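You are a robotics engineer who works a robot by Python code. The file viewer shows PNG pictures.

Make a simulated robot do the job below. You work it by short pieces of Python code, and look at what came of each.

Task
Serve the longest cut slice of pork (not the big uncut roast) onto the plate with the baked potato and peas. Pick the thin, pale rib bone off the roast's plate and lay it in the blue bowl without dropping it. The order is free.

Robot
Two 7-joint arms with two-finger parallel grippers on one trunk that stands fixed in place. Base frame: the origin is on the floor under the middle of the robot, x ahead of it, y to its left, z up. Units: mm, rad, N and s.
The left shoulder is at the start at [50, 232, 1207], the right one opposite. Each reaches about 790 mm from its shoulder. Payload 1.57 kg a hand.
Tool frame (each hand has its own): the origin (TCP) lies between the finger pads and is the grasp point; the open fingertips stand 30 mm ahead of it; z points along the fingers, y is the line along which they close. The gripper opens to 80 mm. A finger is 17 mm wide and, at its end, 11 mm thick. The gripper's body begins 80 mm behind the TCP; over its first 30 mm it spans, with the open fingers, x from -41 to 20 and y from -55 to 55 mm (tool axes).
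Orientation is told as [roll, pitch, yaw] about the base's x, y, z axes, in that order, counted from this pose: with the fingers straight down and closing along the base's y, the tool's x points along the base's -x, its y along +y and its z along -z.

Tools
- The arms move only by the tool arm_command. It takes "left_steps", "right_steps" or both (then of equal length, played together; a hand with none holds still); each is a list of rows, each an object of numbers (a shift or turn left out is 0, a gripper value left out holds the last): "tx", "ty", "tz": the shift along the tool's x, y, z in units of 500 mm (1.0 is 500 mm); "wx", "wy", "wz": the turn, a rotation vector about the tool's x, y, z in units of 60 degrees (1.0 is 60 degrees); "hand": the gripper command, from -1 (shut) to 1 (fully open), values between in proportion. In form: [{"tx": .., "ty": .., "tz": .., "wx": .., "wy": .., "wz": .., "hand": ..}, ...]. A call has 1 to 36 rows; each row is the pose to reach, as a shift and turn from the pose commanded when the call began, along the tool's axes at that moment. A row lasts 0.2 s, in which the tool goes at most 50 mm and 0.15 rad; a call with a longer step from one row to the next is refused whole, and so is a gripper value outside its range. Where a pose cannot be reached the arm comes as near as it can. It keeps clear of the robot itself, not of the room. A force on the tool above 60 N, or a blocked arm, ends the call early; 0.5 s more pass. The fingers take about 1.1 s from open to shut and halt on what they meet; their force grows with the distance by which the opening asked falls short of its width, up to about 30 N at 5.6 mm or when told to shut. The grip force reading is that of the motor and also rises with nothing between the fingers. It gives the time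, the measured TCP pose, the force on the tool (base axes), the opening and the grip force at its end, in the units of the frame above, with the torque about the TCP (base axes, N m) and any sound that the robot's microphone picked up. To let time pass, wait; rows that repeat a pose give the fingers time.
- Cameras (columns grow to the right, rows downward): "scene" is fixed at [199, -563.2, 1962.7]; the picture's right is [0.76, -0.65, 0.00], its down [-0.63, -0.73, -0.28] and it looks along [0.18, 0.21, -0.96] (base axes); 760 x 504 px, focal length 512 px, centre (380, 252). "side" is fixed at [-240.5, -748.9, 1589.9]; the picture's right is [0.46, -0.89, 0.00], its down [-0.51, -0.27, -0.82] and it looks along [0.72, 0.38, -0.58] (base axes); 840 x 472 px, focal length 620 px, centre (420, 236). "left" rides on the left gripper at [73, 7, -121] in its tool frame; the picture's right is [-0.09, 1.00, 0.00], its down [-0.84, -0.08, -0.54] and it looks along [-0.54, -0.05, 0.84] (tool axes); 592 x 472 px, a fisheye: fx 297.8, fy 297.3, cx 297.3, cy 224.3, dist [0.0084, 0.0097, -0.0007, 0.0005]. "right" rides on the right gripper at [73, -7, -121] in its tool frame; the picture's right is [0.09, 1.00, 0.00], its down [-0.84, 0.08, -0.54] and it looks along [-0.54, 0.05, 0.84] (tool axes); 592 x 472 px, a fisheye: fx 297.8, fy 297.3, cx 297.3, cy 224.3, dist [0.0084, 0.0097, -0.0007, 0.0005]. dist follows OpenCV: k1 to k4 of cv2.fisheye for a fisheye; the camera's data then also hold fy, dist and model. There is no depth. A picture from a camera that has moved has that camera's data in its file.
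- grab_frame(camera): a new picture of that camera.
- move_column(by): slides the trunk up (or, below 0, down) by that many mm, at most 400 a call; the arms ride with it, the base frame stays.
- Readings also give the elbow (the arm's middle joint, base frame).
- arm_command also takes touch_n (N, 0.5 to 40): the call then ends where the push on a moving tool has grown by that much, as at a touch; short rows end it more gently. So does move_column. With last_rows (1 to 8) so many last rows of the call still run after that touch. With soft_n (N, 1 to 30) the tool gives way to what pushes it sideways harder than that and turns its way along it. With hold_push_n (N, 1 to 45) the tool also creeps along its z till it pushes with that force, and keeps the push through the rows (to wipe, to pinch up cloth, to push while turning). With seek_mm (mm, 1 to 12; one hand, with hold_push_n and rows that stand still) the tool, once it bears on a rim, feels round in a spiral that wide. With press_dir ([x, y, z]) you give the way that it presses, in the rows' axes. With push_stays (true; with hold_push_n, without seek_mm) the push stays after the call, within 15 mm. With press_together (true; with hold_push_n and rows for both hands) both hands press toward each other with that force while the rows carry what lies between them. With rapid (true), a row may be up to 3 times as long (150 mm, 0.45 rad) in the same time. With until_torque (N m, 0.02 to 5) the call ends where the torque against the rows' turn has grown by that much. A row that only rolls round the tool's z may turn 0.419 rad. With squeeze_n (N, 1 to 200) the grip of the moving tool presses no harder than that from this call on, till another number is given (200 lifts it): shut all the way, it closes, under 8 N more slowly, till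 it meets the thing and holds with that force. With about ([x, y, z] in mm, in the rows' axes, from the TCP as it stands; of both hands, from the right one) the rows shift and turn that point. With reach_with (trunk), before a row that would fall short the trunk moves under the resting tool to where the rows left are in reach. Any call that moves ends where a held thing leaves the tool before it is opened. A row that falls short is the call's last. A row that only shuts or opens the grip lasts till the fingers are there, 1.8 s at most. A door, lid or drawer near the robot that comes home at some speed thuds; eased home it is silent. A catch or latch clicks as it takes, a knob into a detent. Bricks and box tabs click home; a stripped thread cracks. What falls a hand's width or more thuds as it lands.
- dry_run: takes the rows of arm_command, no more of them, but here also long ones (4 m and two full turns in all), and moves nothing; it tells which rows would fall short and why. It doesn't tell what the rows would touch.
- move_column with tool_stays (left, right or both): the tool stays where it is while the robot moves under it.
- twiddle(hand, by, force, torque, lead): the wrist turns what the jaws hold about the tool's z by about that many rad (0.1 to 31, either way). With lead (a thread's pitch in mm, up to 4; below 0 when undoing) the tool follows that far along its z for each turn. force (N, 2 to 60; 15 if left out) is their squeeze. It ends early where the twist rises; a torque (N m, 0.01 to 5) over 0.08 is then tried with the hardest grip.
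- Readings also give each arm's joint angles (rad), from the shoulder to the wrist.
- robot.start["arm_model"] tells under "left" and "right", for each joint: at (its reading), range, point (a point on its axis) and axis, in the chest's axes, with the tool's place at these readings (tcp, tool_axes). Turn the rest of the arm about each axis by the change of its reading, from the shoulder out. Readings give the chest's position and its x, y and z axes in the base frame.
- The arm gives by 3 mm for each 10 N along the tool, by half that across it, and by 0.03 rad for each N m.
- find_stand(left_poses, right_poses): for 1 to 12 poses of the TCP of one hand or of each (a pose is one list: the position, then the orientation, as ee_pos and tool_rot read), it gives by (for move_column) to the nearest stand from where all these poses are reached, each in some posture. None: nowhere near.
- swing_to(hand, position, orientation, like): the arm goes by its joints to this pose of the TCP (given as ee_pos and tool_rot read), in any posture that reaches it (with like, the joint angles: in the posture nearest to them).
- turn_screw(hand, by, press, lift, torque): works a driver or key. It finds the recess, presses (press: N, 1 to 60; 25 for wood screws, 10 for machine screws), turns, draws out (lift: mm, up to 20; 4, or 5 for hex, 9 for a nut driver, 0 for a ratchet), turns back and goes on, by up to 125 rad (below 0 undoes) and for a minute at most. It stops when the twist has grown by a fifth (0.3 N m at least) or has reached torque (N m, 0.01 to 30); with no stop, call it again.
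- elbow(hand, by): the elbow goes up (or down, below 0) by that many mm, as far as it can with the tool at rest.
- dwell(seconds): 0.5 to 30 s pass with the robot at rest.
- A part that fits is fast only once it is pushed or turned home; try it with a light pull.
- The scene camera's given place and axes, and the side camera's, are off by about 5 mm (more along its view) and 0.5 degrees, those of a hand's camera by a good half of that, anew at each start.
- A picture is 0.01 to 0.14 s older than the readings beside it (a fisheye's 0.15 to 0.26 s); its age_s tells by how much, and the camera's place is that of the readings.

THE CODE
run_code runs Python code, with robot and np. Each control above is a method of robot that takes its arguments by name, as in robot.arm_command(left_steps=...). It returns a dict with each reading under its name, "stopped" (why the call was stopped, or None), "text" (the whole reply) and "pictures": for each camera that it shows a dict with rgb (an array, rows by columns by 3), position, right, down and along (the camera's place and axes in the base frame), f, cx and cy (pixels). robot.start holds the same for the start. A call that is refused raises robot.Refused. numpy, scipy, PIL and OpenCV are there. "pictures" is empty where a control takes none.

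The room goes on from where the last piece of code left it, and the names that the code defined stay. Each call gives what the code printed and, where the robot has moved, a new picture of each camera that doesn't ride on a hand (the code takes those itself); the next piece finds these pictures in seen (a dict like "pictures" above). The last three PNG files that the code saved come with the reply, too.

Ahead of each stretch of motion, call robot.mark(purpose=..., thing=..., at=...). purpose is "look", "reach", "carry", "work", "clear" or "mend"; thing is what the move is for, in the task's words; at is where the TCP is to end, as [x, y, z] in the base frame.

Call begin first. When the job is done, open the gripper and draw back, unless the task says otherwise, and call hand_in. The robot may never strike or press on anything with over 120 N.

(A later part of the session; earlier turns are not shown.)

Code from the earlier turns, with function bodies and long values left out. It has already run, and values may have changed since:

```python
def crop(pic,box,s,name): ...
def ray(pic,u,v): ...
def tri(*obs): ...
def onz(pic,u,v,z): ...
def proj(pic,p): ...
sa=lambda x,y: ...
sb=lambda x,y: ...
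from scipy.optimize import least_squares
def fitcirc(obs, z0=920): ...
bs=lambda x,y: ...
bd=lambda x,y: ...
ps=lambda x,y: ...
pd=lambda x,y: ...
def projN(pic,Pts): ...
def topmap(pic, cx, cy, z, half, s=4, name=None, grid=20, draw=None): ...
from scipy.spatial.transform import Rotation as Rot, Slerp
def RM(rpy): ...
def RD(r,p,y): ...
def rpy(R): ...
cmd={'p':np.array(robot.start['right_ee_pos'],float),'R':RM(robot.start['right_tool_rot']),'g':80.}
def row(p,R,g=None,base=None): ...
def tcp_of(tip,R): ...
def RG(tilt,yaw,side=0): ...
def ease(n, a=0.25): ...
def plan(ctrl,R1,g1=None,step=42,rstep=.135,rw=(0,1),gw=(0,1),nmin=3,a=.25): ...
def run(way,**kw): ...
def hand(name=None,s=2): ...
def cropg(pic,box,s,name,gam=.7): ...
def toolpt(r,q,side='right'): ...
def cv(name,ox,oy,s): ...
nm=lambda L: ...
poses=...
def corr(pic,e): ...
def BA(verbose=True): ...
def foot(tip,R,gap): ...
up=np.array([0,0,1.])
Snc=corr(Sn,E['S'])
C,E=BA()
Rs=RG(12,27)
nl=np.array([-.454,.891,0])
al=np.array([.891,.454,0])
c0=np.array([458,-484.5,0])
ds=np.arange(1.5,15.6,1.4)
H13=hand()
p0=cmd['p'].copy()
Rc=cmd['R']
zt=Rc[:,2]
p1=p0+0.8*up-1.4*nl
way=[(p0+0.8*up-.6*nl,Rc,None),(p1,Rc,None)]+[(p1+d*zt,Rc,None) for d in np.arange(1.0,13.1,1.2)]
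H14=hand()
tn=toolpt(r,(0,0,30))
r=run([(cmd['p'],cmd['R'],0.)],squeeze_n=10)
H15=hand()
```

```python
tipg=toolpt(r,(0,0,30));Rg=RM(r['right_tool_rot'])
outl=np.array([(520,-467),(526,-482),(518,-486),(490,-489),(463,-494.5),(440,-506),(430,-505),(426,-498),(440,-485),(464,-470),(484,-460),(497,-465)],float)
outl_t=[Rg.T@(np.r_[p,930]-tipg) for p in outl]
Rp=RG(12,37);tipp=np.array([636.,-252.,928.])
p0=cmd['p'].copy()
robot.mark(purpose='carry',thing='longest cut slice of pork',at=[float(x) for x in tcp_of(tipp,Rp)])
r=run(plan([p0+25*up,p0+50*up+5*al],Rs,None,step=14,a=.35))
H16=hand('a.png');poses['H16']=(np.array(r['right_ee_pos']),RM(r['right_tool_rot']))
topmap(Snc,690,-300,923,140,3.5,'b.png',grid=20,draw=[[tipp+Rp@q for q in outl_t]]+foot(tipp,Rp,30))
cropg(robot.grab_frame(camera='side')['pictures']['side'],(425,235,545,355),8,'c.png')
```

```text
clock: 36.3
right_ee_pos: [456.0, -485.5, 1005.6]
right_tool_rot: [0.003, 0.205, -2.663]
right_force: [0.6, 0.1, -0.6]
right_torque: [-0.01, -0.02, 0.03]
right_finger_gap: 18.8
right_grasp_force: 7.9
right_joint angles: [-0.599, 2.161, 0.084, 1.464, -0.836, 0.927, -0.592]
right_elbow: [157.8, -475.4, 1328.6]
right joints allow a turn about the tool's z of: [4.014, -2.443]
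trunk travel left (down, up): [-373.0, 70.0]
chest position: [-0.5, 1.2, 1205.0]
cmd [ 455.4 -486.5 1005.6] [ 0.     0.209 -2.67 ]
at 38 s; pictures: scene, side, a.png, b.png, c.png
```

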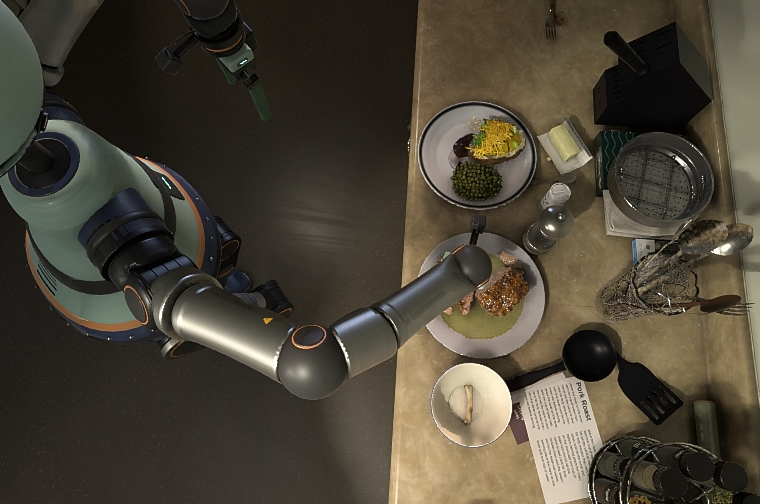

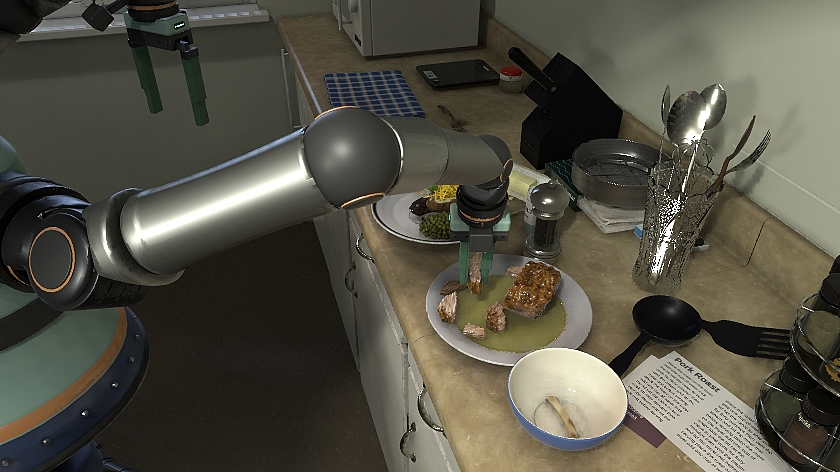

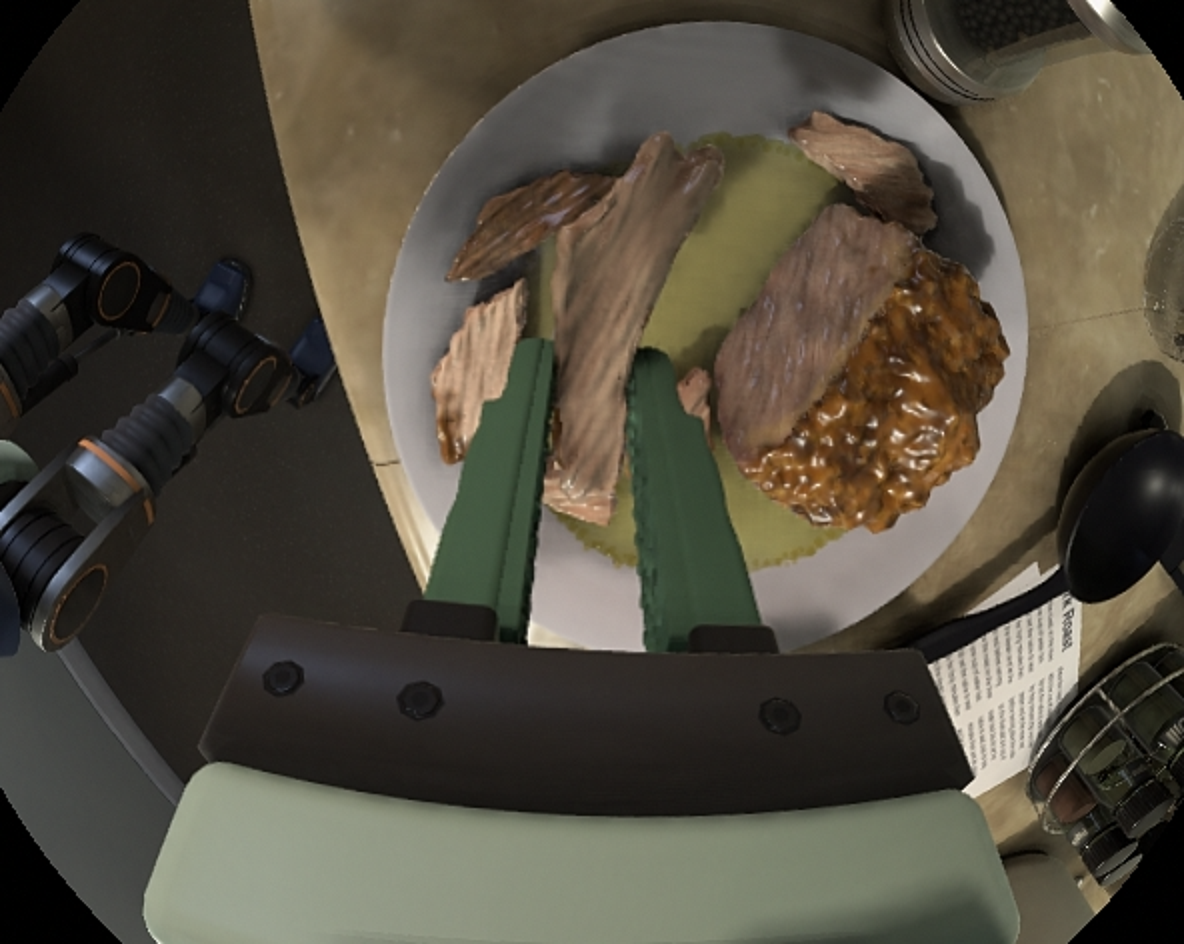

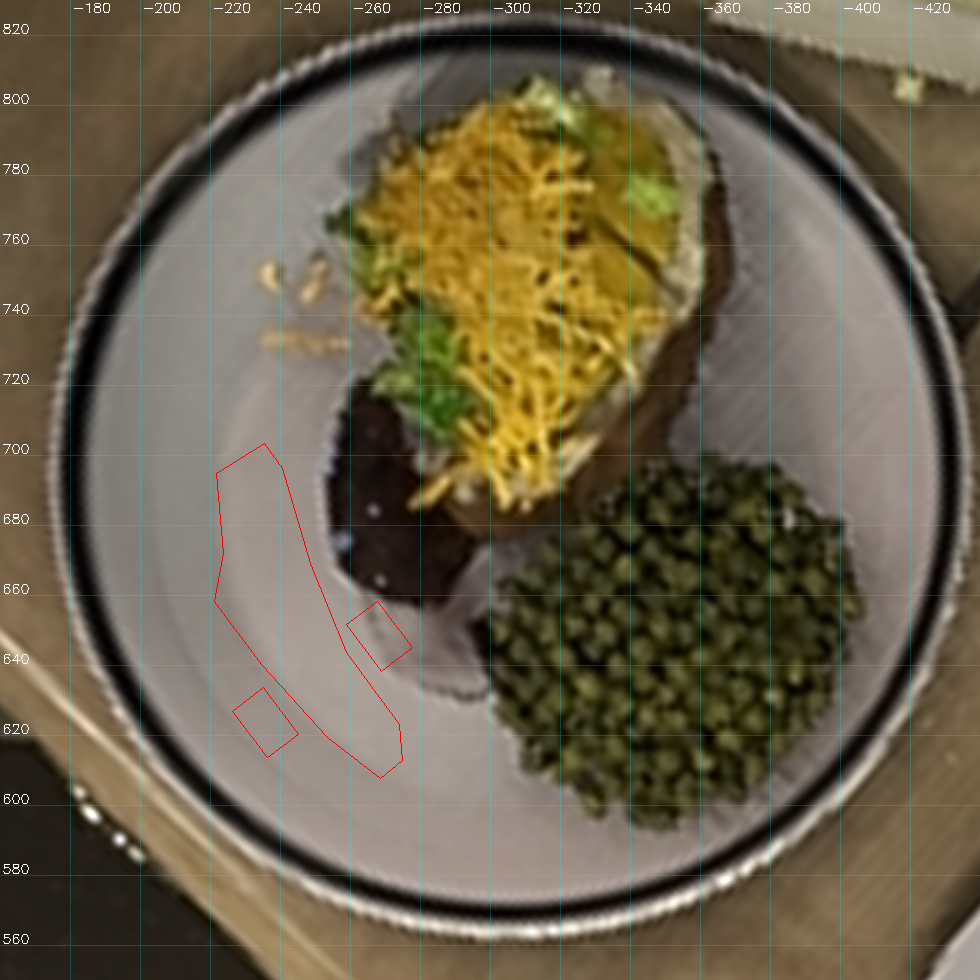

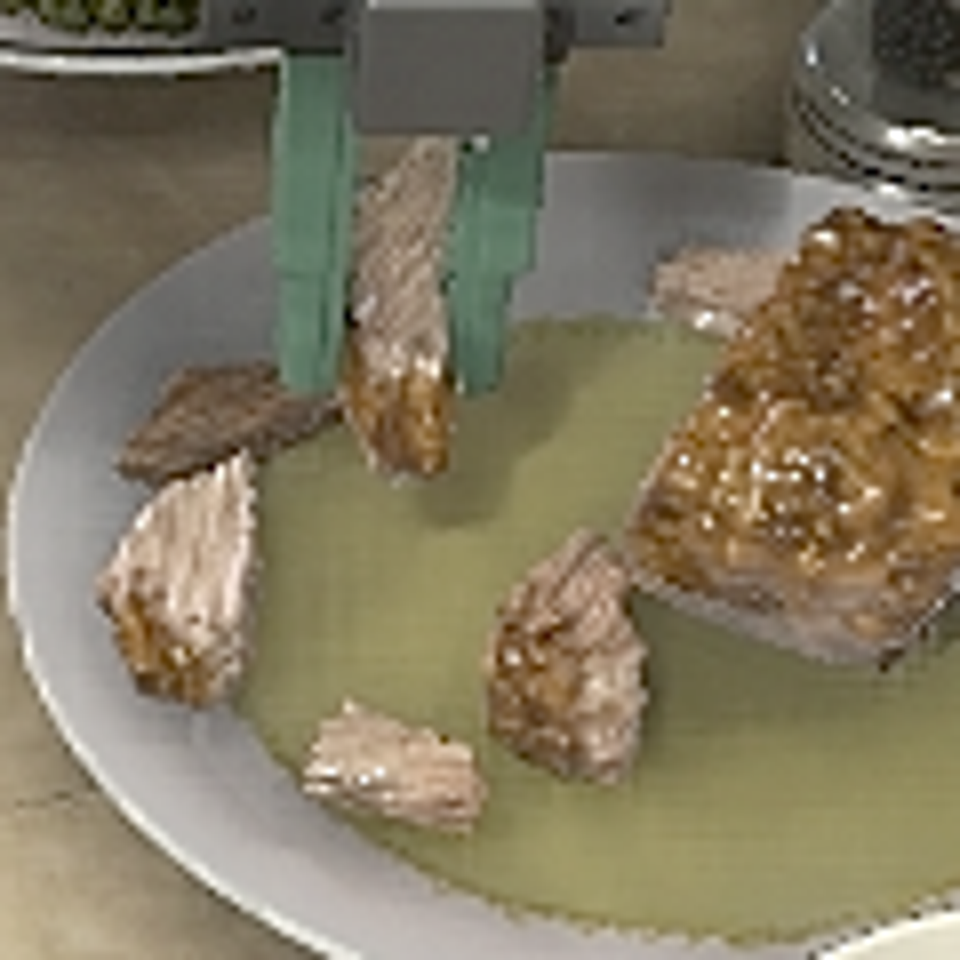

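```python
tipp=np.array([634.,-251.,928.]);pP=tcp_of(tipp,Rp);p0=cmd['p'].copy();p3=pP+18*up
robot.mark(purpose='carry',thing='longest cut slice of pork',at=[float(x) for x in pP])
way=plan([p0+np.array([40,60,15]),p3+np.array([-25,-25,55]),p3+35*up,p3],Rp,None,step=34,a=.3,rw=(0,.8))
print([ (p+30*R[:,2]).round(0).tolist() for p,R,_ in way])
t=robot.dry_run(right_steps=[row(*w) for w in way+[(pP-4*up,Rp,None)]])['text'];print(t)
if t.startswith('every'):
    r=run(way)
    H17=hand('a.png');poses['H17']=(np.array(r['right_ee_pos']),RM(r['right_tool_rot']))
    tn=toolpt(r,(0,0,30));Rn=RM(r['right_tool_rot'])
    topmap(corr(H17,E['R']),660,-265,923,90,5.5,'b.png',grid=10,draw=[[tn+Rn@q for q in outl_t]]+foot(tn,Rn,27))
```

```text
[[463.0, -481.0, 977.0], [469.0, -471.0, 979.0], [483.0, -452.0, 982.0], [501.0, -425.0, 986.0], [521.0, -398.0, 988.0], [541.0, -371.0, 990.0], [561.0, -344.0, 990.0], [581.0, -318.0, 989.0], [601.0, -291.0, 985.0], [620.0, -267.0, 976.0], [632.0, -253.0, 961.0], [634.0, -251.0, 949.0], [634.0, -251.0, 946.0]]
right hand would fall short: row 10, 11, 12, 13, 14 (row 10: joint 1, 2 at its end (1 is at the shoulder); short by 34.0 mm and 0.0 rad; another posture of the arm reaches the last pose; with reach_with the robot looks for a place from which the rows are in reach)
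at 38 s; pictures: scene, side
```

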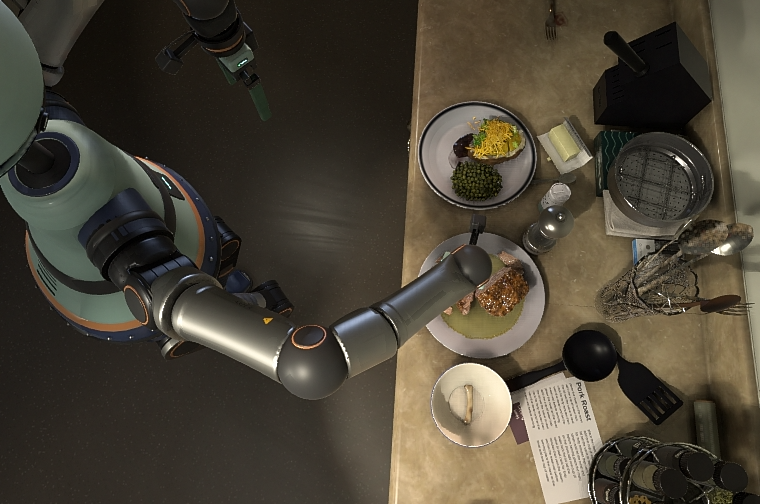

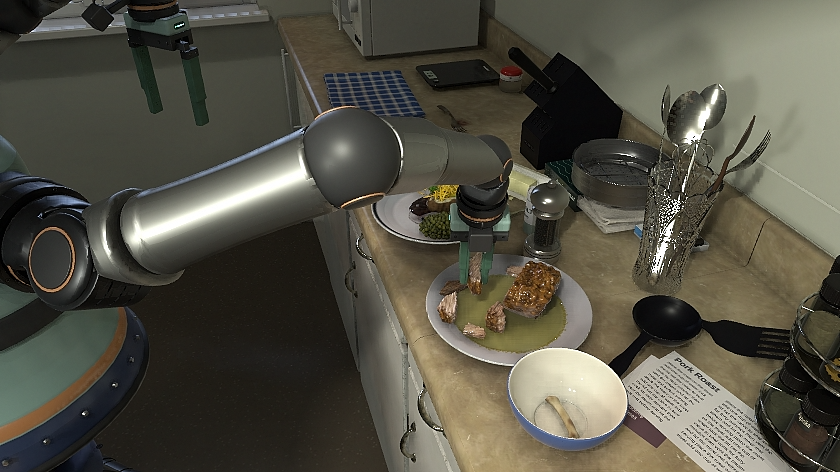

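```python
AM=robot.start['arm_model']['right'];q_at=np.array(AM['at']);AX=np.array(AM['axis']);AX/=np.linalg.norm(AX,axis=1)[:,None];PT=np.array(AM['point']);QR=np.array(AM['range'])
def FK(q,chest=(-.5,1.2,1205.),allp=False):
    R=np.eye(3);t=np.zeros(3);ps_=[]
    for i in range(7):
        ps_.append(R@PT[i]+t+chest)
        Ri=Rot.from_rotvec(AX[i]*(q[i]-q_at[i])).as_matrix();t=t+R@(PT[i]-Ri@PT[i]);R=R@Ri
    p=R@np.array(AM['tcp'])+t+chest;Rt=R@np.array(AM['tool_axes']).T
    return (p,Rt,ps_) if allp else (p,Rt)
qn=np.array(r['right_joint angles']);p,Rt,ps_=FK(qn,allp=True);print(p.round(1),r['right_ee_pos'],rpy(Rt).round(3),ps_[3].round(1))
def test(L): return robot.dry_run(right_steps=[row(p,R) for p,R in L])['text']
end=[(pP+50*up,Rp),(pP-4*up,Rp)]
for via in [None,(400,-510,1010),(370,-520,1010),(340,-540,1010),(340,-480,1010),(370,-580,1010),(320,-620,1010),(320,-680,1010),(370,-520,1080),(330,-520,1080)]:
    L=([] if via is None else [(np.array(via,float),Rs)])+end
    print(via,test(L)[:170])
print(robot.find_stand(right_poses=[list(map(float,np.r_[pP,rpy(Rp)]))])['text'])
```

```text
[ 455.3 -484.  1005.9] [456.0, -485.5, 1005.6] [ 2.000e-03  2.040e-01 -2.663e+00] [ 159.1 -474.6 1330.2]
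None right hand would fall short: row 1, 2 (row 1: joint 1, 2 at its end (1 is at the shoulder); short by 62.0 mm and 0.035 rad; another posture of the arm reaches the last po
(400, -510, 1010) right hand would fall short: row 2, 3 (row 2: joint 1, 2 at its end (1 is at the shoulder); short by 54.0 mm and 0.017 rad; another posture of the arm reaches the last po
(370, -520, 1010) right hand would fall short: row 2, 3 (row 2: joint 1, 2 at its end (1 is at the shoulder); short by 53.0 mm and 0.017 rad; another posture of the arm reaches the last po
(340, -540, 1010) right hand would fall short: row 2, 3 (row 2: joint 1, 2 at its end (1 is at the shoulder); short by 55.0 mm and 0.017 rad; another posture of the arm reaches the last po
(340, -480, 1010) right hand would fall short: row 2, 3 (row 2: joint 1, 2 at its end (1 is at the shoulder); short by 50.0 mm and 0.017 rad; another posture of the arm reaches the last po
(370, -580, 1010) right hand would fall short: row 2, 3 (row 2: joint 1, 2 at its end (1 is at the shoulder); short by 59.0 mm and 0.017 rad; another posture of the arm reaches the last po
(320, -620, 1010) right hand would fall short: row 2, 3 (row 2: joint 1, 2 at its end (1 is at the shoulder); short by 57.0 mm and 0.017 rad; another posture of the arm reaches the last po
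(320, -680, 1010) right hand would fall short: row 2, 3 (row 2: joint 1, 2 at its end (1 is at the shoulder); short by 56.0 mm and 0.017 rad; another posture of the arm reaches the last po
(370, -520, 1080) right hand would fall short: row 2, 3 (row 2: joint 1, 2 at its end (1 is at the shoulder); short by 51.0 mm and 0.017 rad; another posture of the arm reaches the last po
(330, -520, 1080) right hand would fall short: row 2, 3 (row 2: joint 1, 2 at its end (1 is at the shoulder); short by 51.0 mm and 0.017 rad; another posture of the arm reaches the last po
by: 0.0
at 38 s; pictures: scene, side
```

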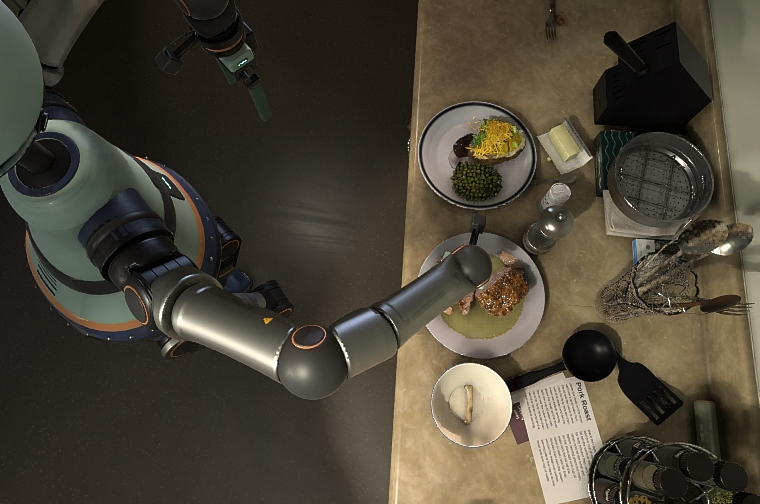

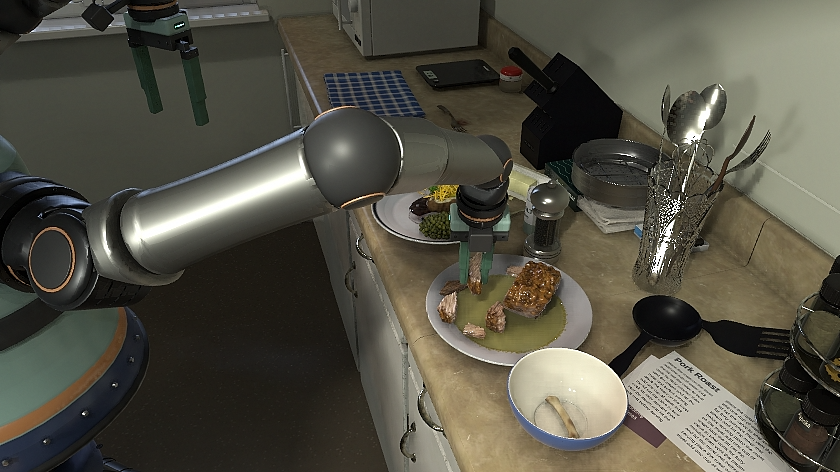

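```python
def IK(p,R,q0,fix=None,chest=(-.5,1.2,1205.),w=0.5):
    def res(q):
        pp,RR=FK(q,chest);o=[pp-p,200*Rot.from_matrix(RR.T@R).as_rotvec(),w*0.02*(q-q0)]
        if fix:o.append([200*(q[fix[0]]-fix[1])])
        return np.concatenate(o)
    s=least_squares(res,np.clip(q0,QR[:,0]+1e-3,QR[:,1]-1e-3),bounds=(QR[:,0],QR[:,1]));return s.x,np.linalg.norm(s.fun[:6])
def swing_eval(qa,qb,n=21):
    out=[]
    for f in np.linspace(0,1,n):
        p,R,ps_=FK(qa+(qb-qa)*f,allp=True);out.append(np.r_[p+30*R[:,2],np.degrees(np.arccos(-R[2,2])),ps_[3]])
    return np.array(out)
ph=pP+60*up
for q3 in (-2.4,-2.1,-1.8,-1.5,-1.2,-.9,-.6,-.3,0):
    q,e=IK(ph,Rp,np.array([1.2,.4,q3,.7,-.5,1.2,0.]),(2,q3))
    o=swing_eval(qn,q);print(q3,q.round(2),round(e,1),'elbow',o[-1,4:].round(0),'minz',o[:,2].min().round(),'maxz',o[:,2].max().round(),'tilt',o[:,3].max().round(),'mid',o[10,:3].round())
```

```text
-2.4 [ 1.9   0.38 -2.4   0.82 -0.75  1.13 -0.46] 0.0 elbow [ 318. -327. 1281.] minz 789.0 maxz 988.0 tilt 42.0 mid [ 416. -428.  795.]
-2.1 [ 1.8   0.45 -2.1   0.82 -1.04  1.22 -0.38] 0.0 elbow [ 317. -342. 1258.] minz 805.0 maxz 988.0 tilt 37.0 mid [ 420. -464.  814.]
-1.8 [ 1.69  0.49 -1.8   0.82 -1.31  1.32 -0.34] 0.0 elbow [ 317. -351. 1233.] minz 819.0 maxz 988.0 tilt 33.0 mid [ 421. -493.  831.]
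-1.5 [ 1.58  0.49 -1.5   0.82 -1.55  1.43 -0.32] 0.0 elbow [ 318. -353. 1208.] minz 831.0 maxz 988.0 tilt 30.0 mid [ 423. -516.  846.]
-1.2 [ 1.46  0.47 -1.2   0.82 -1.8   1.54 -0.33] 0.0 elbow [ 319. -348. 1182.] minz 840.0 maxz 988.0 tilt 27.0 mid [ 424. -534.  858.]
-0.9 [ 1.36  0.42 -0.9   0.82 -2.05  1.64 -0.37] 0.0 elbow [ 321. -336. 1158.] minz 847.0 maxz 988.0 tilt 24.0 mid [ 427. -550.  868.]
-0.6 [ 1.27  0.33 -0.6   0.82 -2.33  1.74 -0.44] 0.0 elbow [ 324. -317. 1138.] minz 851.0 maxz 990.0 tilt 22.0 mid [ 431. -566.  876.]
-0.3 [ 1.22  0.22 -0.3   0.82 -2.63  1.81 -0.54] 0.0 elbow [ 327. -291. 1123.] minz 856.0 maxz 993.0 tilt 20.0 mid [ 437. -585.  884.]
0 [ 1.18  0.14 -0.04  0.84 -2.86  1.86 -0.65] 8.4 elbow [ 327. -270. 1113.] minz 865.0 maxz 997.0 tilt 22.0 mid [ 445. -601.  898.]
at 38 s; pictures: none, as the robot has not moved
```

```python
def track(q,p1,R1,n=8):
    p0_,R0_=FK(q);sl=Slerp([0,1],Rot.from_matrix([R0_,R1]))
    for f in np.linspace(0,1,n+1)[1:]: q,e=IK(p0_+(p1-p0_)*f,sl(f).as_matrix(),q)
    return q
Rm=RG(12,32)
for A in [(400,-495,1070),(380,-500,1070)]:
    A=np.array(A,float);qA=track(qn,A,Rs);print('A',A,qA.round(2))
    for B in [(430,-460,1080),(480,-410,1080),(540,-340,1070),(600,-285,1050)]:
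        B=np.array(B,float);best=[]
        for q3 in (-2.1,-1.8,-1.5,-1.2,-.9,-.6,-.3,0):
            q,e=IK(B,Rm,np.array([.8,1.0,q3,1.2,-1.5,1.3,-.5]),(2,q3))
            if e>.5 or q[1]>1.5: continue
            o=swing_eval(qA,q);L=np.linalg.norm(np.diff(o[:,:3],axis=0),axis=1).sum()
            print('   B',B,q.round(2),'elb',o[-1,4:].round(0),'z',o[:,2].min().round(),o[:,2].max().round(),'tilt',o[:,3].max().round(),'mid',o[10,:3].round(),'len',L.round())
```

```text
0.87  1.07 -0.58]
   B [ 430. -460. 1080.] [ 2.25  1.38 -2.1   1.59 -1.37  1.52 -0.37] elb [ 113. -517. 1243.] z 983.0 1051.0 tilt 24.0 mid [ 358. -507.  988.] len 270.0
   B [ 430. -460. 1080.] [ 2.    1.4  -1.8   1.59 -1.42  1.57 -0.36] elb [ 115. -518. 1230.] z 994.0 1051.0 tilt 21.0 mid [ 358. -515.  999.] len 239.0
   B [ 430. -460. 1080.] [ 1.74  1.4  -1.5   1.59 -1.46  1.61 -0.35] elb [ 118. -518. 1218.] z 1004.0 1051.0 tilt 19.0 mid [ 361. -518. 1009.] len 211.0
   B [ 430. -460. 1080.] [ 1.48  1.39 -1.2   1.59 -1.51  1.66 -0.35] elb [ 121. -517. 1206.] z 1012.0 1051.0 tilt 17.0 mid [ 366. -517. 1017.] len 184.0
   B [ 430. -460. 1080.] [ 1.23  1.36 -0.9   1.59 -1.56  1.71 -0.35] elb [ 125. -516. 1192.] z 1019.0 1051.0 tilt 16.0 mid [ 372. -514. 1023.] len 157.0
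   B [ 430. -460. 1080.] [ 1.01  1.31 -0.6   1.59 -1.64  1.79 -0.35] elb [ 133. -512. 1172.] z 1024.0 1051.0 tilt 14.0 mid [ 378. -508. 1027.] len 132.0
   B [ 430. -460. 1080.] [ 0.83  1.19 -0.3   1.59 -1.77  1.93 -0.37] elb [ 147. -502. 1141.] z 1027.0 1051.0 tilt 13.0 mid [ 384. -502. 1029.] len 111.0
   B [ 480. -410. 1080.] [ 2.16  1.17 -2.1   1.51 -1.29  1.41 -0.28] elb [ 165. -495. 1270.] z 963.0 1051.0 tilt 28.0 mid [ 388. -475.  966.] len 328.0
   B [ 480. -410. 1080.] [ 1.94  1.2  -1.8   1.51 -1.39  1.5  -0.26] elb [ 168. -498. 1246.] z 974.0 1051.0 tilt 25.0 mid [ 384. -490.  978.] len 298.0
   B [ 480. -410. 1080.] [ 1.72  1.21 -1.5   1.51 -1.48  1.58 -0.24] elb [ 172. -499. 1225.] z 984.0 1051.0 tilt 22.0 mid [ 383. -498.  988.] len 272.0
   B [ 480. -410. 1080.] [ 1.5   1.19 -1.2   1.51 -1.57  1.67 -0.24] elb [ 177. -497. 1203.] z 992.0 1051.0 tilt 20.0 mid [ 385. -501.  997.] len 249.0
   B [ 480. -410. 1080.] [ 1.28  1.14 -0.9   1.51 -1.67  1.77 -0.24] elb [ 185. -492. 1178.] z 999.0 1051.0 tilt 18.0 mid [ 388. -502. 1003.] len 229.0
   B [ 480. -410. 1080.] [ 1.1   1.05 -0.6   1.51 -1.81  1.89 -0.27] elb [ 197. -480. 1149.] z 1003.0 1051.0 tilt 16.0 mid [ 393. -500. 1007.] len 210.0
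   B [ 540. -340. 1070.] [ 2.05  0.89 -2.1   1.35 -1.21  1.3  -0.2 ] elb [ 231. -448. 1289.] z 932.0 1041.0 tilt 33.0 mid [ 420. -439.  935.] len 420.0
   B [ 540. -340. 1070.] [ 1.87  0.93 -1.8   1.35 -1.37  1.42 -0.16] elb [ 233. -456. 1257.] z 944.0 1041.0 tilt 29.0 mid [ 414. -462.  947.] len 391.0
   B [ 540. -340. 1070.] [ 1.68  0.94 -1.5   1.35 -1.51  1.53 -0.14] elb [ 238. -457. 1227.] z 953.0 1041.0 tilt 25.0 mid [ 411. -476.  958.] len 370.0
   B [ 540. -340. 1070.] [ 1.49  0.92 -1.2   1.35 -1.66  1.65 -0.15] elb [ 244. -453. 1197.] z 960.0 1041.0 tilt 22.0 mid [ 411. -485.  966.] len 353.0
   B [ 540. -340. 1070.] [ 1.32  0.85 -0.9   1.35 -1.82  1.78 -0.17] elb [ 252. -442. 1165.] z 966.0 1041.0 tilt 20.0 mid [ 412. -491.  972.] len 339.0
   B [ 540. -340. 1070.] [ 1.17  0.74 -0.6   1.35 -2.03  1.93 -0.23] elb [ 263. -421. 1132.] z 969.0 1041.0 tilt 18.0 mid [ 417. -495.  975.] len 328.0
   B [ 600. -285. 1050.] [ 1.92  0.61 -2.1   1.05 -1.11  1.24 -0.23] elb [ 289. -385. 1282.] z 890.0 1041.0 tilt 36.0 mid [ 442. -422.  894.] len 529.0
   B [ 600. -285. 1050.] [ 1.78  0.65 -1.8   1.05 -1.34  1.36 -0.19] elb [ 291. -394. 1252.] z 902.0 1041.0 tilt 32.0 mid [ 440. -450.  908.] len 502.0
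   B [ 600. -285. 1050.] [ 1.63  0.66 -1.5   1.05 -1.55  1.48 -0.17] elb [ 293. -396. 1222.] z 912.0 1041.0 tilt 28.0 mid [ 439. -471.  920.] len 484.0
   B [ 600. -285. 1050.] [ 1.49  0.64 -1.2   1.05 -1.76  1.61 -0.18] elb [ 297. -391. 1192.] z 921.0 1041.0 tilt 25.0 mid [ 439. -487.  930.] len 471.0
   B [ 600. -285. 1050.] [ 1.35  0.57 -0.9   1.05 -1.98  1.73 -0.22] elb [ 302. -377. 1162.] z 927.0 1041.0 tilt 22.0 mid [ 443. -499.  938.] len 462.0
   B [ 600. -285. 1050.] [ 1.25  0.47 -0.6   1.05 -2.24  1.85 -0.3 ] elb [ 308. -355. 1135.] z 933.0 1041.0 tilt 20.0 mid [ 449. -510.  945.] len 457.0
   B [ 600. -285. 1050.] [ 1.17  0.33 -0.3   1.05 -2.55  1.96 -0.42] elb [ 315. -322. 1114.] z 939.0 1041.0 tilt 20.0 mid [ 460. -524.  953.] len 457.0
A [ 380. -500. 1070.] [-0.02  2.15 -0.31  1.68 -0.87  1.06 -0.6 ]
   B [ 430. -460. 1080.] [ 2.25  1.38 -2.1   1.59 -1.37  1.52 -0.37] elb [ 113. -517. 1243.] z 982.0 1051.0 tilt 24.0 mid [ 356. -498.  985.] len 252.0
   B [ 430. -460. 1080.] [ 2.    1.4  -1.8   1.59 -1.42  1.57 -0.36] elb [ 115. -518. 1230.] z 993.0 1051.0 tilt 22.0 mid [ 356. -507.  997.] len 222.0
   B [ 430. -460. 1080.] [ 1.74  1.4  -1.5   1.59 -1.46  1.61 -0.35] elb [ 118. -518. 1218.] z 1003.0 1051.0 tilt 19.0 mid [ 358. -511. 1006.] len 194.0
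   B [ 430. -460. 1080.] [ 1.48  1.39 -1.2   1.59 -1.51  1.66 -0.35] elb [ 121. -517. 1206.] z 1012.0 1051.0 tilt 17.0 mid [ 363. -511. 1015.] len 167.0
   B [ 430. -460. 1080.] [ 1.23  1.36 -0.9   1.59 -1.56  1.71 -0.35] elb [ 125. -516. 1192.] z 1019.0 1051.0 tilt 16.0 mid [ 368. -508. 1021.] len 141.0
   B [ 430. -460. 1080.] [ 1.01  1.31 -0.6   1.59 -1.64  1.79 -0.35] elb [ 133. -512. 1172.] z 1024.0 1051.0 tilt 14.0 mid [ 375. -502. 1026.] len 116.0
   B [ 430. -460. 1080.] [ 0.83  1.19 -0.3   1.59 -1.77  1.93 -0.37] elb [ 147. -502. 1141.] z 1028.0 1051.0 tilt 13.0 mid [ 382. -496. 1028.] len 97.0
   B [ 480. -410. 1080.] [ 2.16  1.17 -2.1   1.51 -1.29  1.41 -0.28] elb [ 165. -495. 1270.] z 963.0 1051.0 tilt 28.0 mid [ 386. -467.  965.] len 312.0
   B [ 480. -410. 1080.] [ 1.94  1.2  -1.8   1.51 -1.39  1.5  -0.26] elb [ 168. -498. 1246.] z 974.0 1051.0 tilt 25.0 mid [ 382. -482.  977.] len 282.0
   B [ 480. -410. 1080.] [ 1.72  1.21 -1.5   1.51 -1.48  1.58 -0.24] elb [ 172. -499. 1225.] z 984.0 1051.0 tilt 22.0 mid [ 381. -490.  987.] len 256.0
   B [ 480. -410. 1080.] [ 1.5   1.19 -1.2   1.51 -1.57  1.67 -0.24] elb [ 177. -497. 1203.] z 993.0 1051.0 tilt 20.0 mid [ 383. -494.  996.] len 234.0
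   B [ 480. -410. 1080.] [ 1.28  1.14 -0.9   1.51 -1.67  1.77 -0.24] elb [ 185. -492. 1178.] z 1000.0 1051.0 tilt 17.0 mid [ 387. -495. 1002.] len 213.0
   B [ 480. -410. 1080.] [ 1.1   1.05 -0.6   1.51 -1.81  1.89 -0.27] elb [ 197. -480. 1149.] z 1005.0 1051.0 tilt 16.0 mid [ 392. -493. 1007.] len 195.0
   B [ 540. -340. 1070.] [ 2.05  0.89 -2.1   1.35 -1.21  1.3  -0.2 ] elb [ 231. -448. 1289.] z 934.0 1041.0 tilt 33.0 mid [ 418. -430.  936.] len 403.0
   B [ 540. -340. 1070.] [ 1.87  0.93 -1.8   1.35 -1.37  1.42 -0.16] elb [ 233. -456. 1257.] z 946.0 1041.0 tilt 29.0 mid [ 413. -453.  948.] len 374.0
   B [ 540. -340. 1070.] [ 1.68  0.94 -1.5   1.35 -1.51  1.53 -0.14] elb [ 238. -457. 1227.] z 955.0 1041.0 tilt 25.0 mid [ 411. -468.  959.] len 353.0
   B [ 540. -340. 1070.] [ 1.49  0.92 -1.2   1.35 -1.66  1.65 -0.15] elb [ 244. -453. 1197.] z 963.0 1041.0 tilt 22.0 mid [ 411. -478.  967.] len 336.0
   B [ 540. -340. 1070.] [ 1.32  0.85 -0.9   1.35 -1.82  1.78 -0.17] elb [ 252. -442. 1165.] z 969.0 1041.0 tilt 20.0 mid [ 413. -483.  973.] len 322.0
   B [ 540. -340. 1070.] [ 1.17  0.74 -0.6   1.35 -2.03  1.93 -0.23] elb [ 263. -421. 1132.] z 974.0 1041.0 tilt 17.0 mid [ 419. -486.  978.] len 310.0
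   B [ 600. -285. 1050.] [ 1.92  0.61 -2.1   1.05 -1.11  1.24 -0.23] elb [ 289. -385. 1282.] z 894.0 1041.0 tilt 36.0 mid [ 442. -414.  898.] len 508.0
   B [ 600. -285. 1050.] [ 1.78  0.65 -1.8   1.05 -1.34  1.36 -0.19] elb [ 291. -394. 1252.] z 906.0 1041.0 tilt 32.0 mid [ 440. -442.  911.] len 482.0
   B [ 600. -285. 1050.] [ 1.63  0.66 -1.5   1.05 -1.55  1.48 -0.17] elb [ 293. -396. 1222.] z 917.0 1041.0 tilt 28.0 mid [ 440. -463.  923.] len 463.0
   B [ 600. -285. 1050.] [ 1.49  0.64 -1.2   1.05 -1.76  1.61 -0.18] elb [ 297. -391. 1192.] z 926.0 1041.0 tilt 25.0 mid [ 442. -478.  934.] len 450.0
   B [ 600. -285. 1050.] [ 1.35  0.57 -0.9   1.05 -1.98  1.73 -0.22] elb [ 302. -377. 1162.] z 934.0 1041.0 tilt 22.0 mid [ 446. -490.  942.] len 440.0
   B [ 600. -285. 1050.] [ 1.25  0.47 -0.6   1.05 -2.24  1.85 -0.3 ] elb [ 308. -355. 1135.] z 941.0 1041.0 tilt 20.0 mid [ 454. -501.  951.] len 433.0
   B [ 600. -285. 1050.] [ 1.17  0.33 -0.3   1.05 -2.55  1.96 -0.42] elb [ 315. -322. 1114.] z 950.0 1041.0 tilt 20.0 mid [ 468. -514.  961.] len 433.0
at 38 s; pictures: none, as the robot has not moved
```

```python
robot.mark(purpose='carry',thing='longest cut slice of pork',at=[float(x) for x in pP])
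A=np.array([388.,-497,1075]);p0=cmd['p'].copy()
way=plan([p0+np.array([-10,0,45]),A],Rs,None,step=28,a=.35)
t=robot.dry_run(right_steps=[row(*w) for w in way])['text'];print(t)
r=run(way)
qA=np.array(r['right_joint angles']);B=np.array([435.,-452,1080])
qB,e=IK(B,Rm,np.array([1.1,1.3,-.75,1.6,-1.6,1.75,-.35]),(2,-.75));o=swing_eval(qA,qB,11);print(qB.round(2),e);print(o.round(0))
H17=hand('a.png')
```

```text
every row is in reach
clock: 39.9
right_ee_pos: [388.4, -496.6, 1074.3]
right_tool_rot: [0.006, 0.208, -2.665]
right_force: [-0.1, 0.0, 0.6]
right_torque: [0.03, 0.06, 0.01]
right_finger_gap: 18.8
right_grasp_force: 7.6
right_joint angles: [-0.037, 2.126, -0.251, 1.67, -0.906, 1.087, -0.571]
right_elbow: [75.2, -484.2, 1357.5]
right joints allow a turn about the tool's z of: [4.014, -2.618]
trunk travel left (down, up): [-373.0, 70.0]
chest position: [-0.6, 1.2, 1205.0]
cmd [ 388. -497. 1075.] [ 0.     0.209 -2.67 ]
[ 1.12  1.31 -0.75  1.6  -1.61  1.76 -0.32] 2.1762576081723934e-08
[[ 393. -492. 1046.   12.   74. -484. 1355.]
 [ 383. -503. 1045.   13.   58. -496. 1335.]
 [ 375. -509. 1041.   14.   47. -506. 1313.]
 [ 372. -510. 1036.   14.   42. -514. 1289.]
 [ 372. -508. 1030.   15.   42. -520. 1266.]
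 [ 376. -503. 1025.   15.   47. -523. 1243.]
 [ 384. -495. 1023.   15.   57. -525. 1223.]
 [ 395. -485. 1023.   15.   72. -525. 1206.]
 [ 409. -474. 1028.   14.   90. -523. 1192.]
 [ 424. -462. 1037.   13.  112. -519. 1184.]
 [ 440. -449. 1051.   12.  135. -512. 1180.]]
at 40 s; pictures: scene, side, a.png
```

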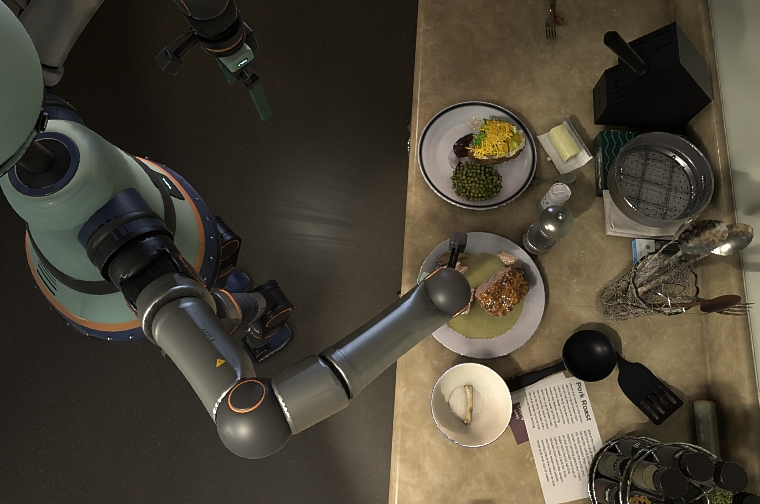

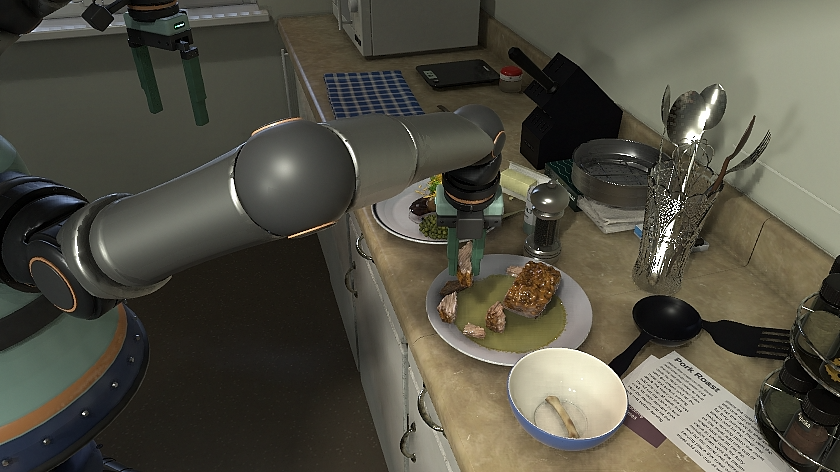

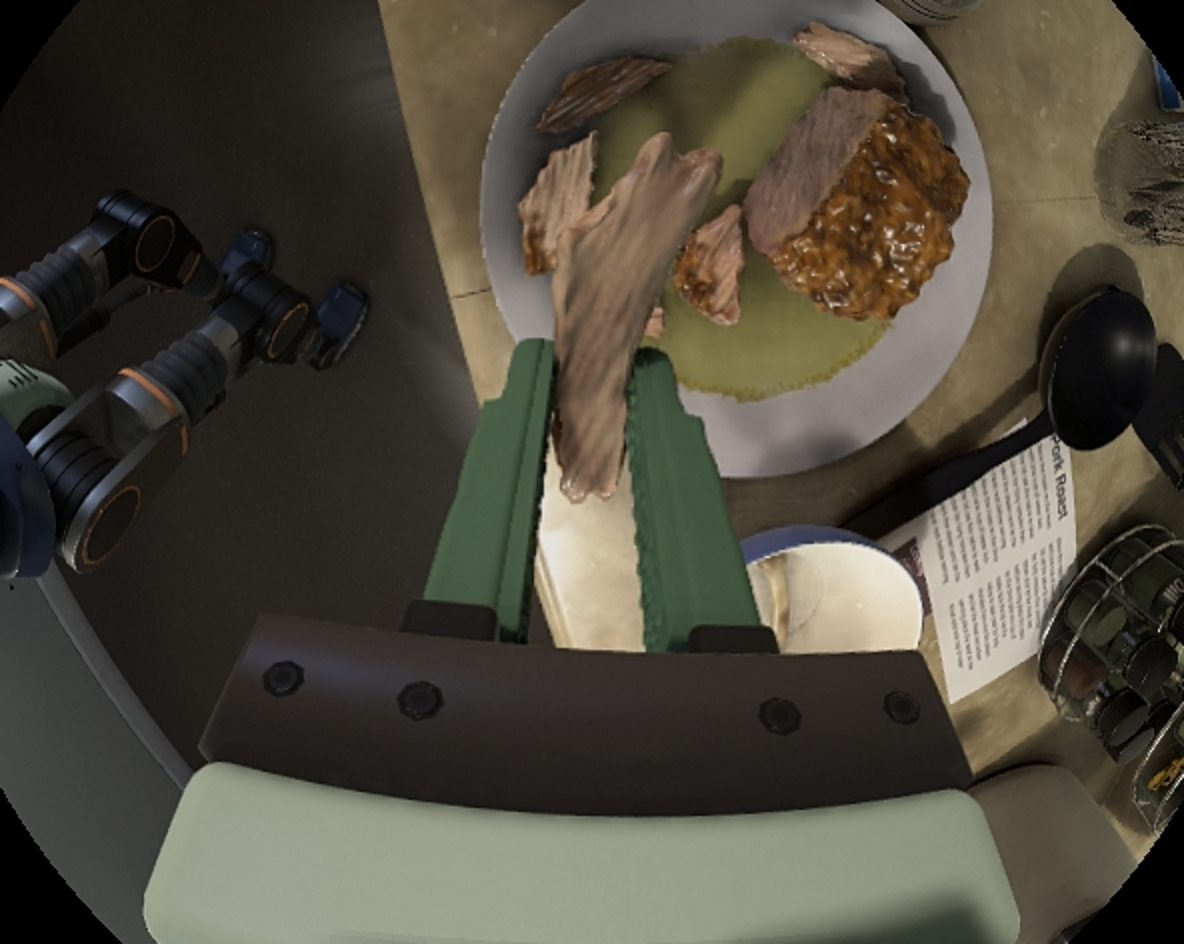

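```python
r=robot.swing_to(hand='right',position=[float(x) for x in B],orientation=[float(x) for x in rpy(Rm)],like=[float(x) for x in qB])
print('\n'.join(l for l in r['text'].split('\n') if not l.startswith('left')))
cmd['p']=np.array(r['right_ee_pos'],float);cmd['R']=RM(r['right_tool_rot'])
p0=cmd['p'].copy();p3=pP+18*up
way=plan([p3+np.array([-50,-55,75]),p3+40*up,p3],Rp,None,step=36,a=.3,rw=(0,.8))
print([ (p+30*R[:,2]).round(0).tolist() for p,R,_ in way])
t=robot.dry_run(right_steps=[row(*w) for w in way+[(pP-5*up,Rp,None)]])['text'];print(t)
H18=hand('a.png')
topmap(corr(H17,E['R']),460,-520,935,60,7,'b.png',grid=10);topmap(C['H1'],460,-520,935,60,7,'c.png',grid=10)
```

```text
clock: 42.6
right_ee_pos: [435.4, -452.4, 1080.7]
right_tool_rot: [-0.001, 0.207, -2.581]
right_force: [-0.3, 0.4, -0.7]
right_torque: [-0.03, 0.0, -0.01]
right_finger_gap: 18.8
right_grasp_force: 8.1
right_joint angles: [1.127, 1.309, -0.747, 1.599, -1.609, 1.772, -0.316]
right_elbow: [135.4, -515.5, 1179.2]
trunk travel left (down, up): [-373.0, 70.0]
chest position: [-0.1, -1.3, 1203.0]
chest axes: [[1.0, 0.0, 0.0], [0.0, 1.0, 0.0001], [0.0, -0.0001, 1.0]]
[[443.0, -447.0, 1051.0], [451.0, -438.0, 1049.0], [468.0, -422.0, 1045.0], [490.0, -399.0, 1040.0], [513.0, -376.0, 1033.0], [536.0, -353.0, 1026.0], [559.0, -330.0, 1018.0], [581.0, -307.0, 1008.0], [602.0, -285.0, 995.0], [621.0, -265.0, 979.0], [632.0, -254.0, 961.0], [634.0, -251.0, 949.0], [634.0, -251.0, 946.0]]
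every row is in reach
at 43 s; pictures: scene, side, a.png, b.png, c.png
```

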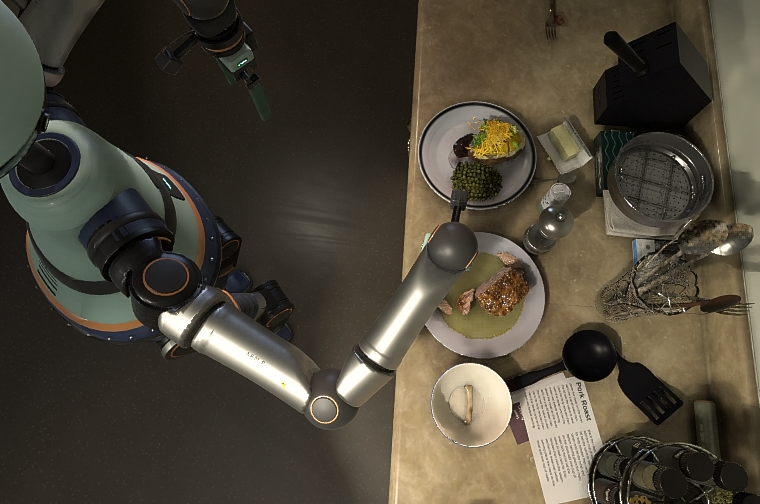

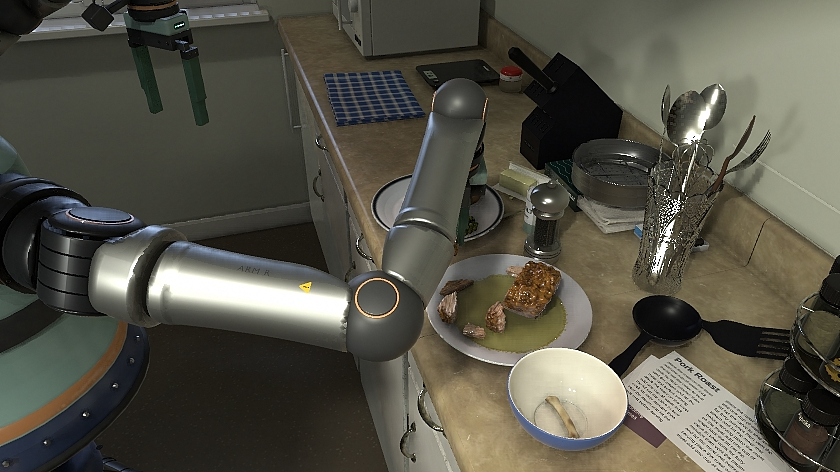

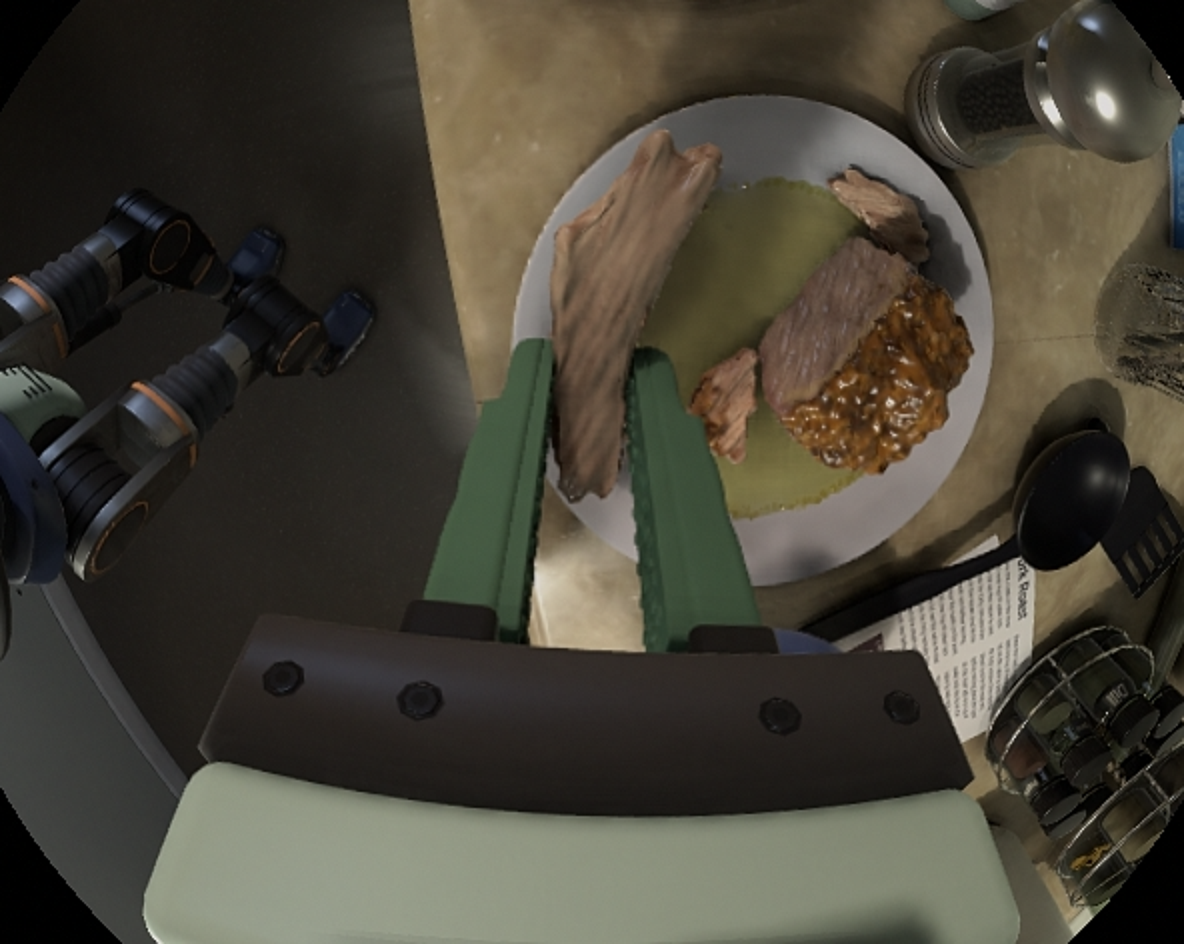

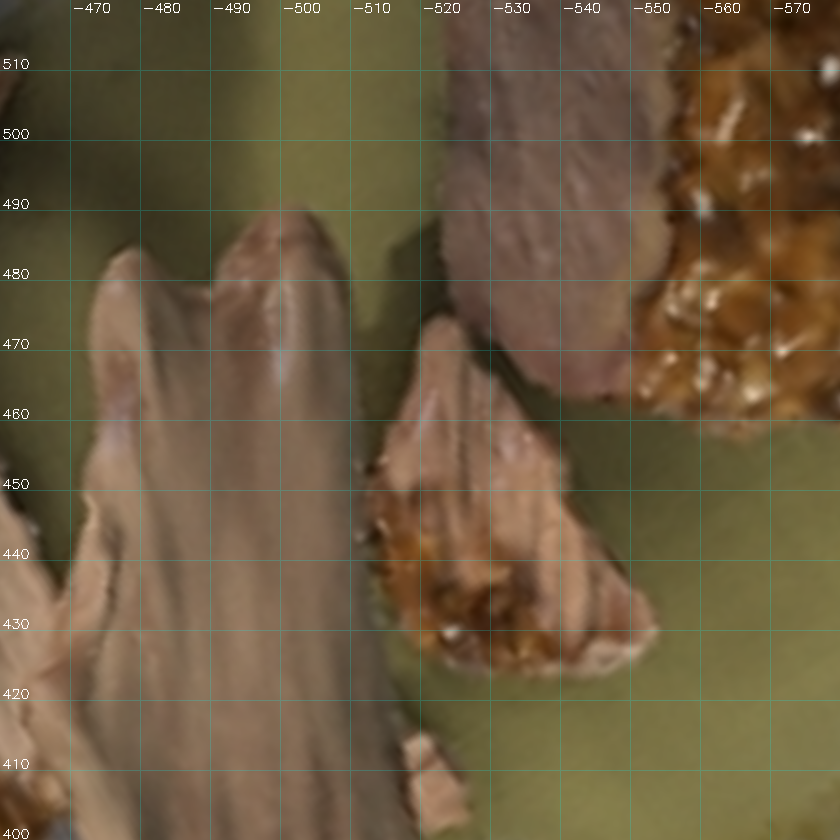

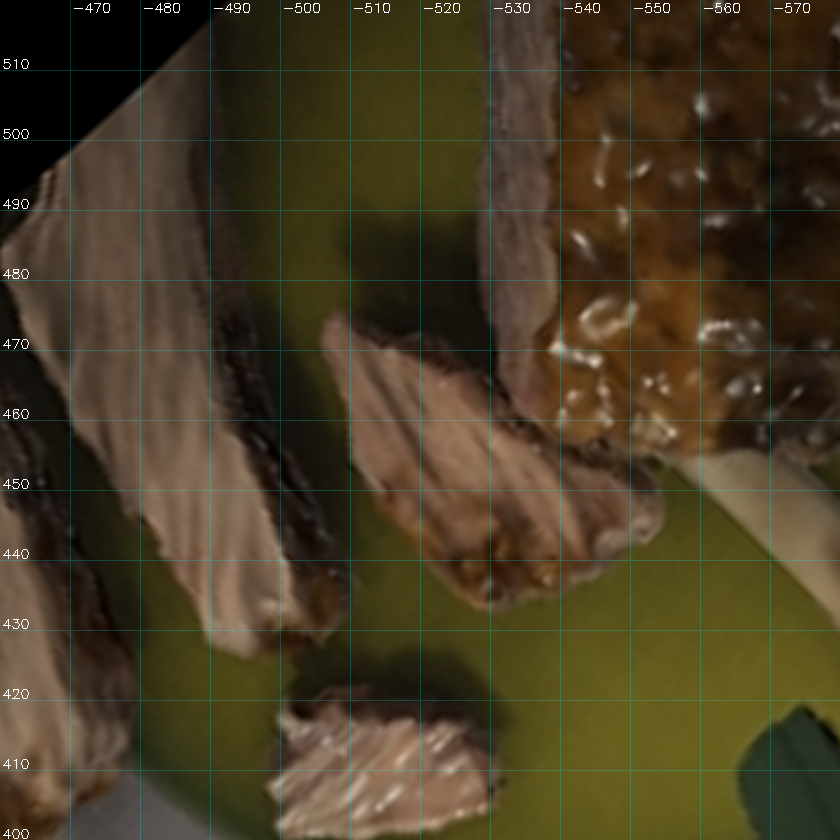

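```python
robot.mark(purpose='carry',thing='longest cut slice of pork',at=[float(x) for x in pP])
r=run(way)
H19=hand('a.png');poses['H19']=(np.array(r['right_ee_pos']),RM(r['right_tool_rot']))
tn=toolpt(r,(0,0,30));Rn=RM(r['right_tool_rot']);print(tn)
topmap(corr(H19,E['R']),660,-265,923,90,5.5,'b.png',grid=10,draw=[[tn+Rn@q for q in outl_t]]+foot(tn,Rn,27))
```

```text
clock: 45.7
right_ee_pos: [628.4, -254.6, 975.9]
right_tool_rot: [0.0, 0.212, -2.498]
right_force: [0.9, 0.5, -1.5]
right_torque: [-0.01, -0.06, 0.0]
right_finger_gap: 18.8
right_grasp_force: 8.2
right_joint angles: [1.311, 0.447, -0.998, 0.841, -1.983, 1.539, -0.353]
right_elbow: [314.9, -343.5, 1144.7]
right joints allow a turn about the tool's z of: [3.491, -2.618]
trunk travel left (down, up): [-373.0, 70.0]
chest position: [-0.1, -1.2, 1203.0]
cmd [ 629.  -254.8  975.3] [ 0.     0.209 -2.496]
[ 633.4496263  -250.81205793  946.57163883]
at 46 s; pictures: scene, side, a.png, b.png
```

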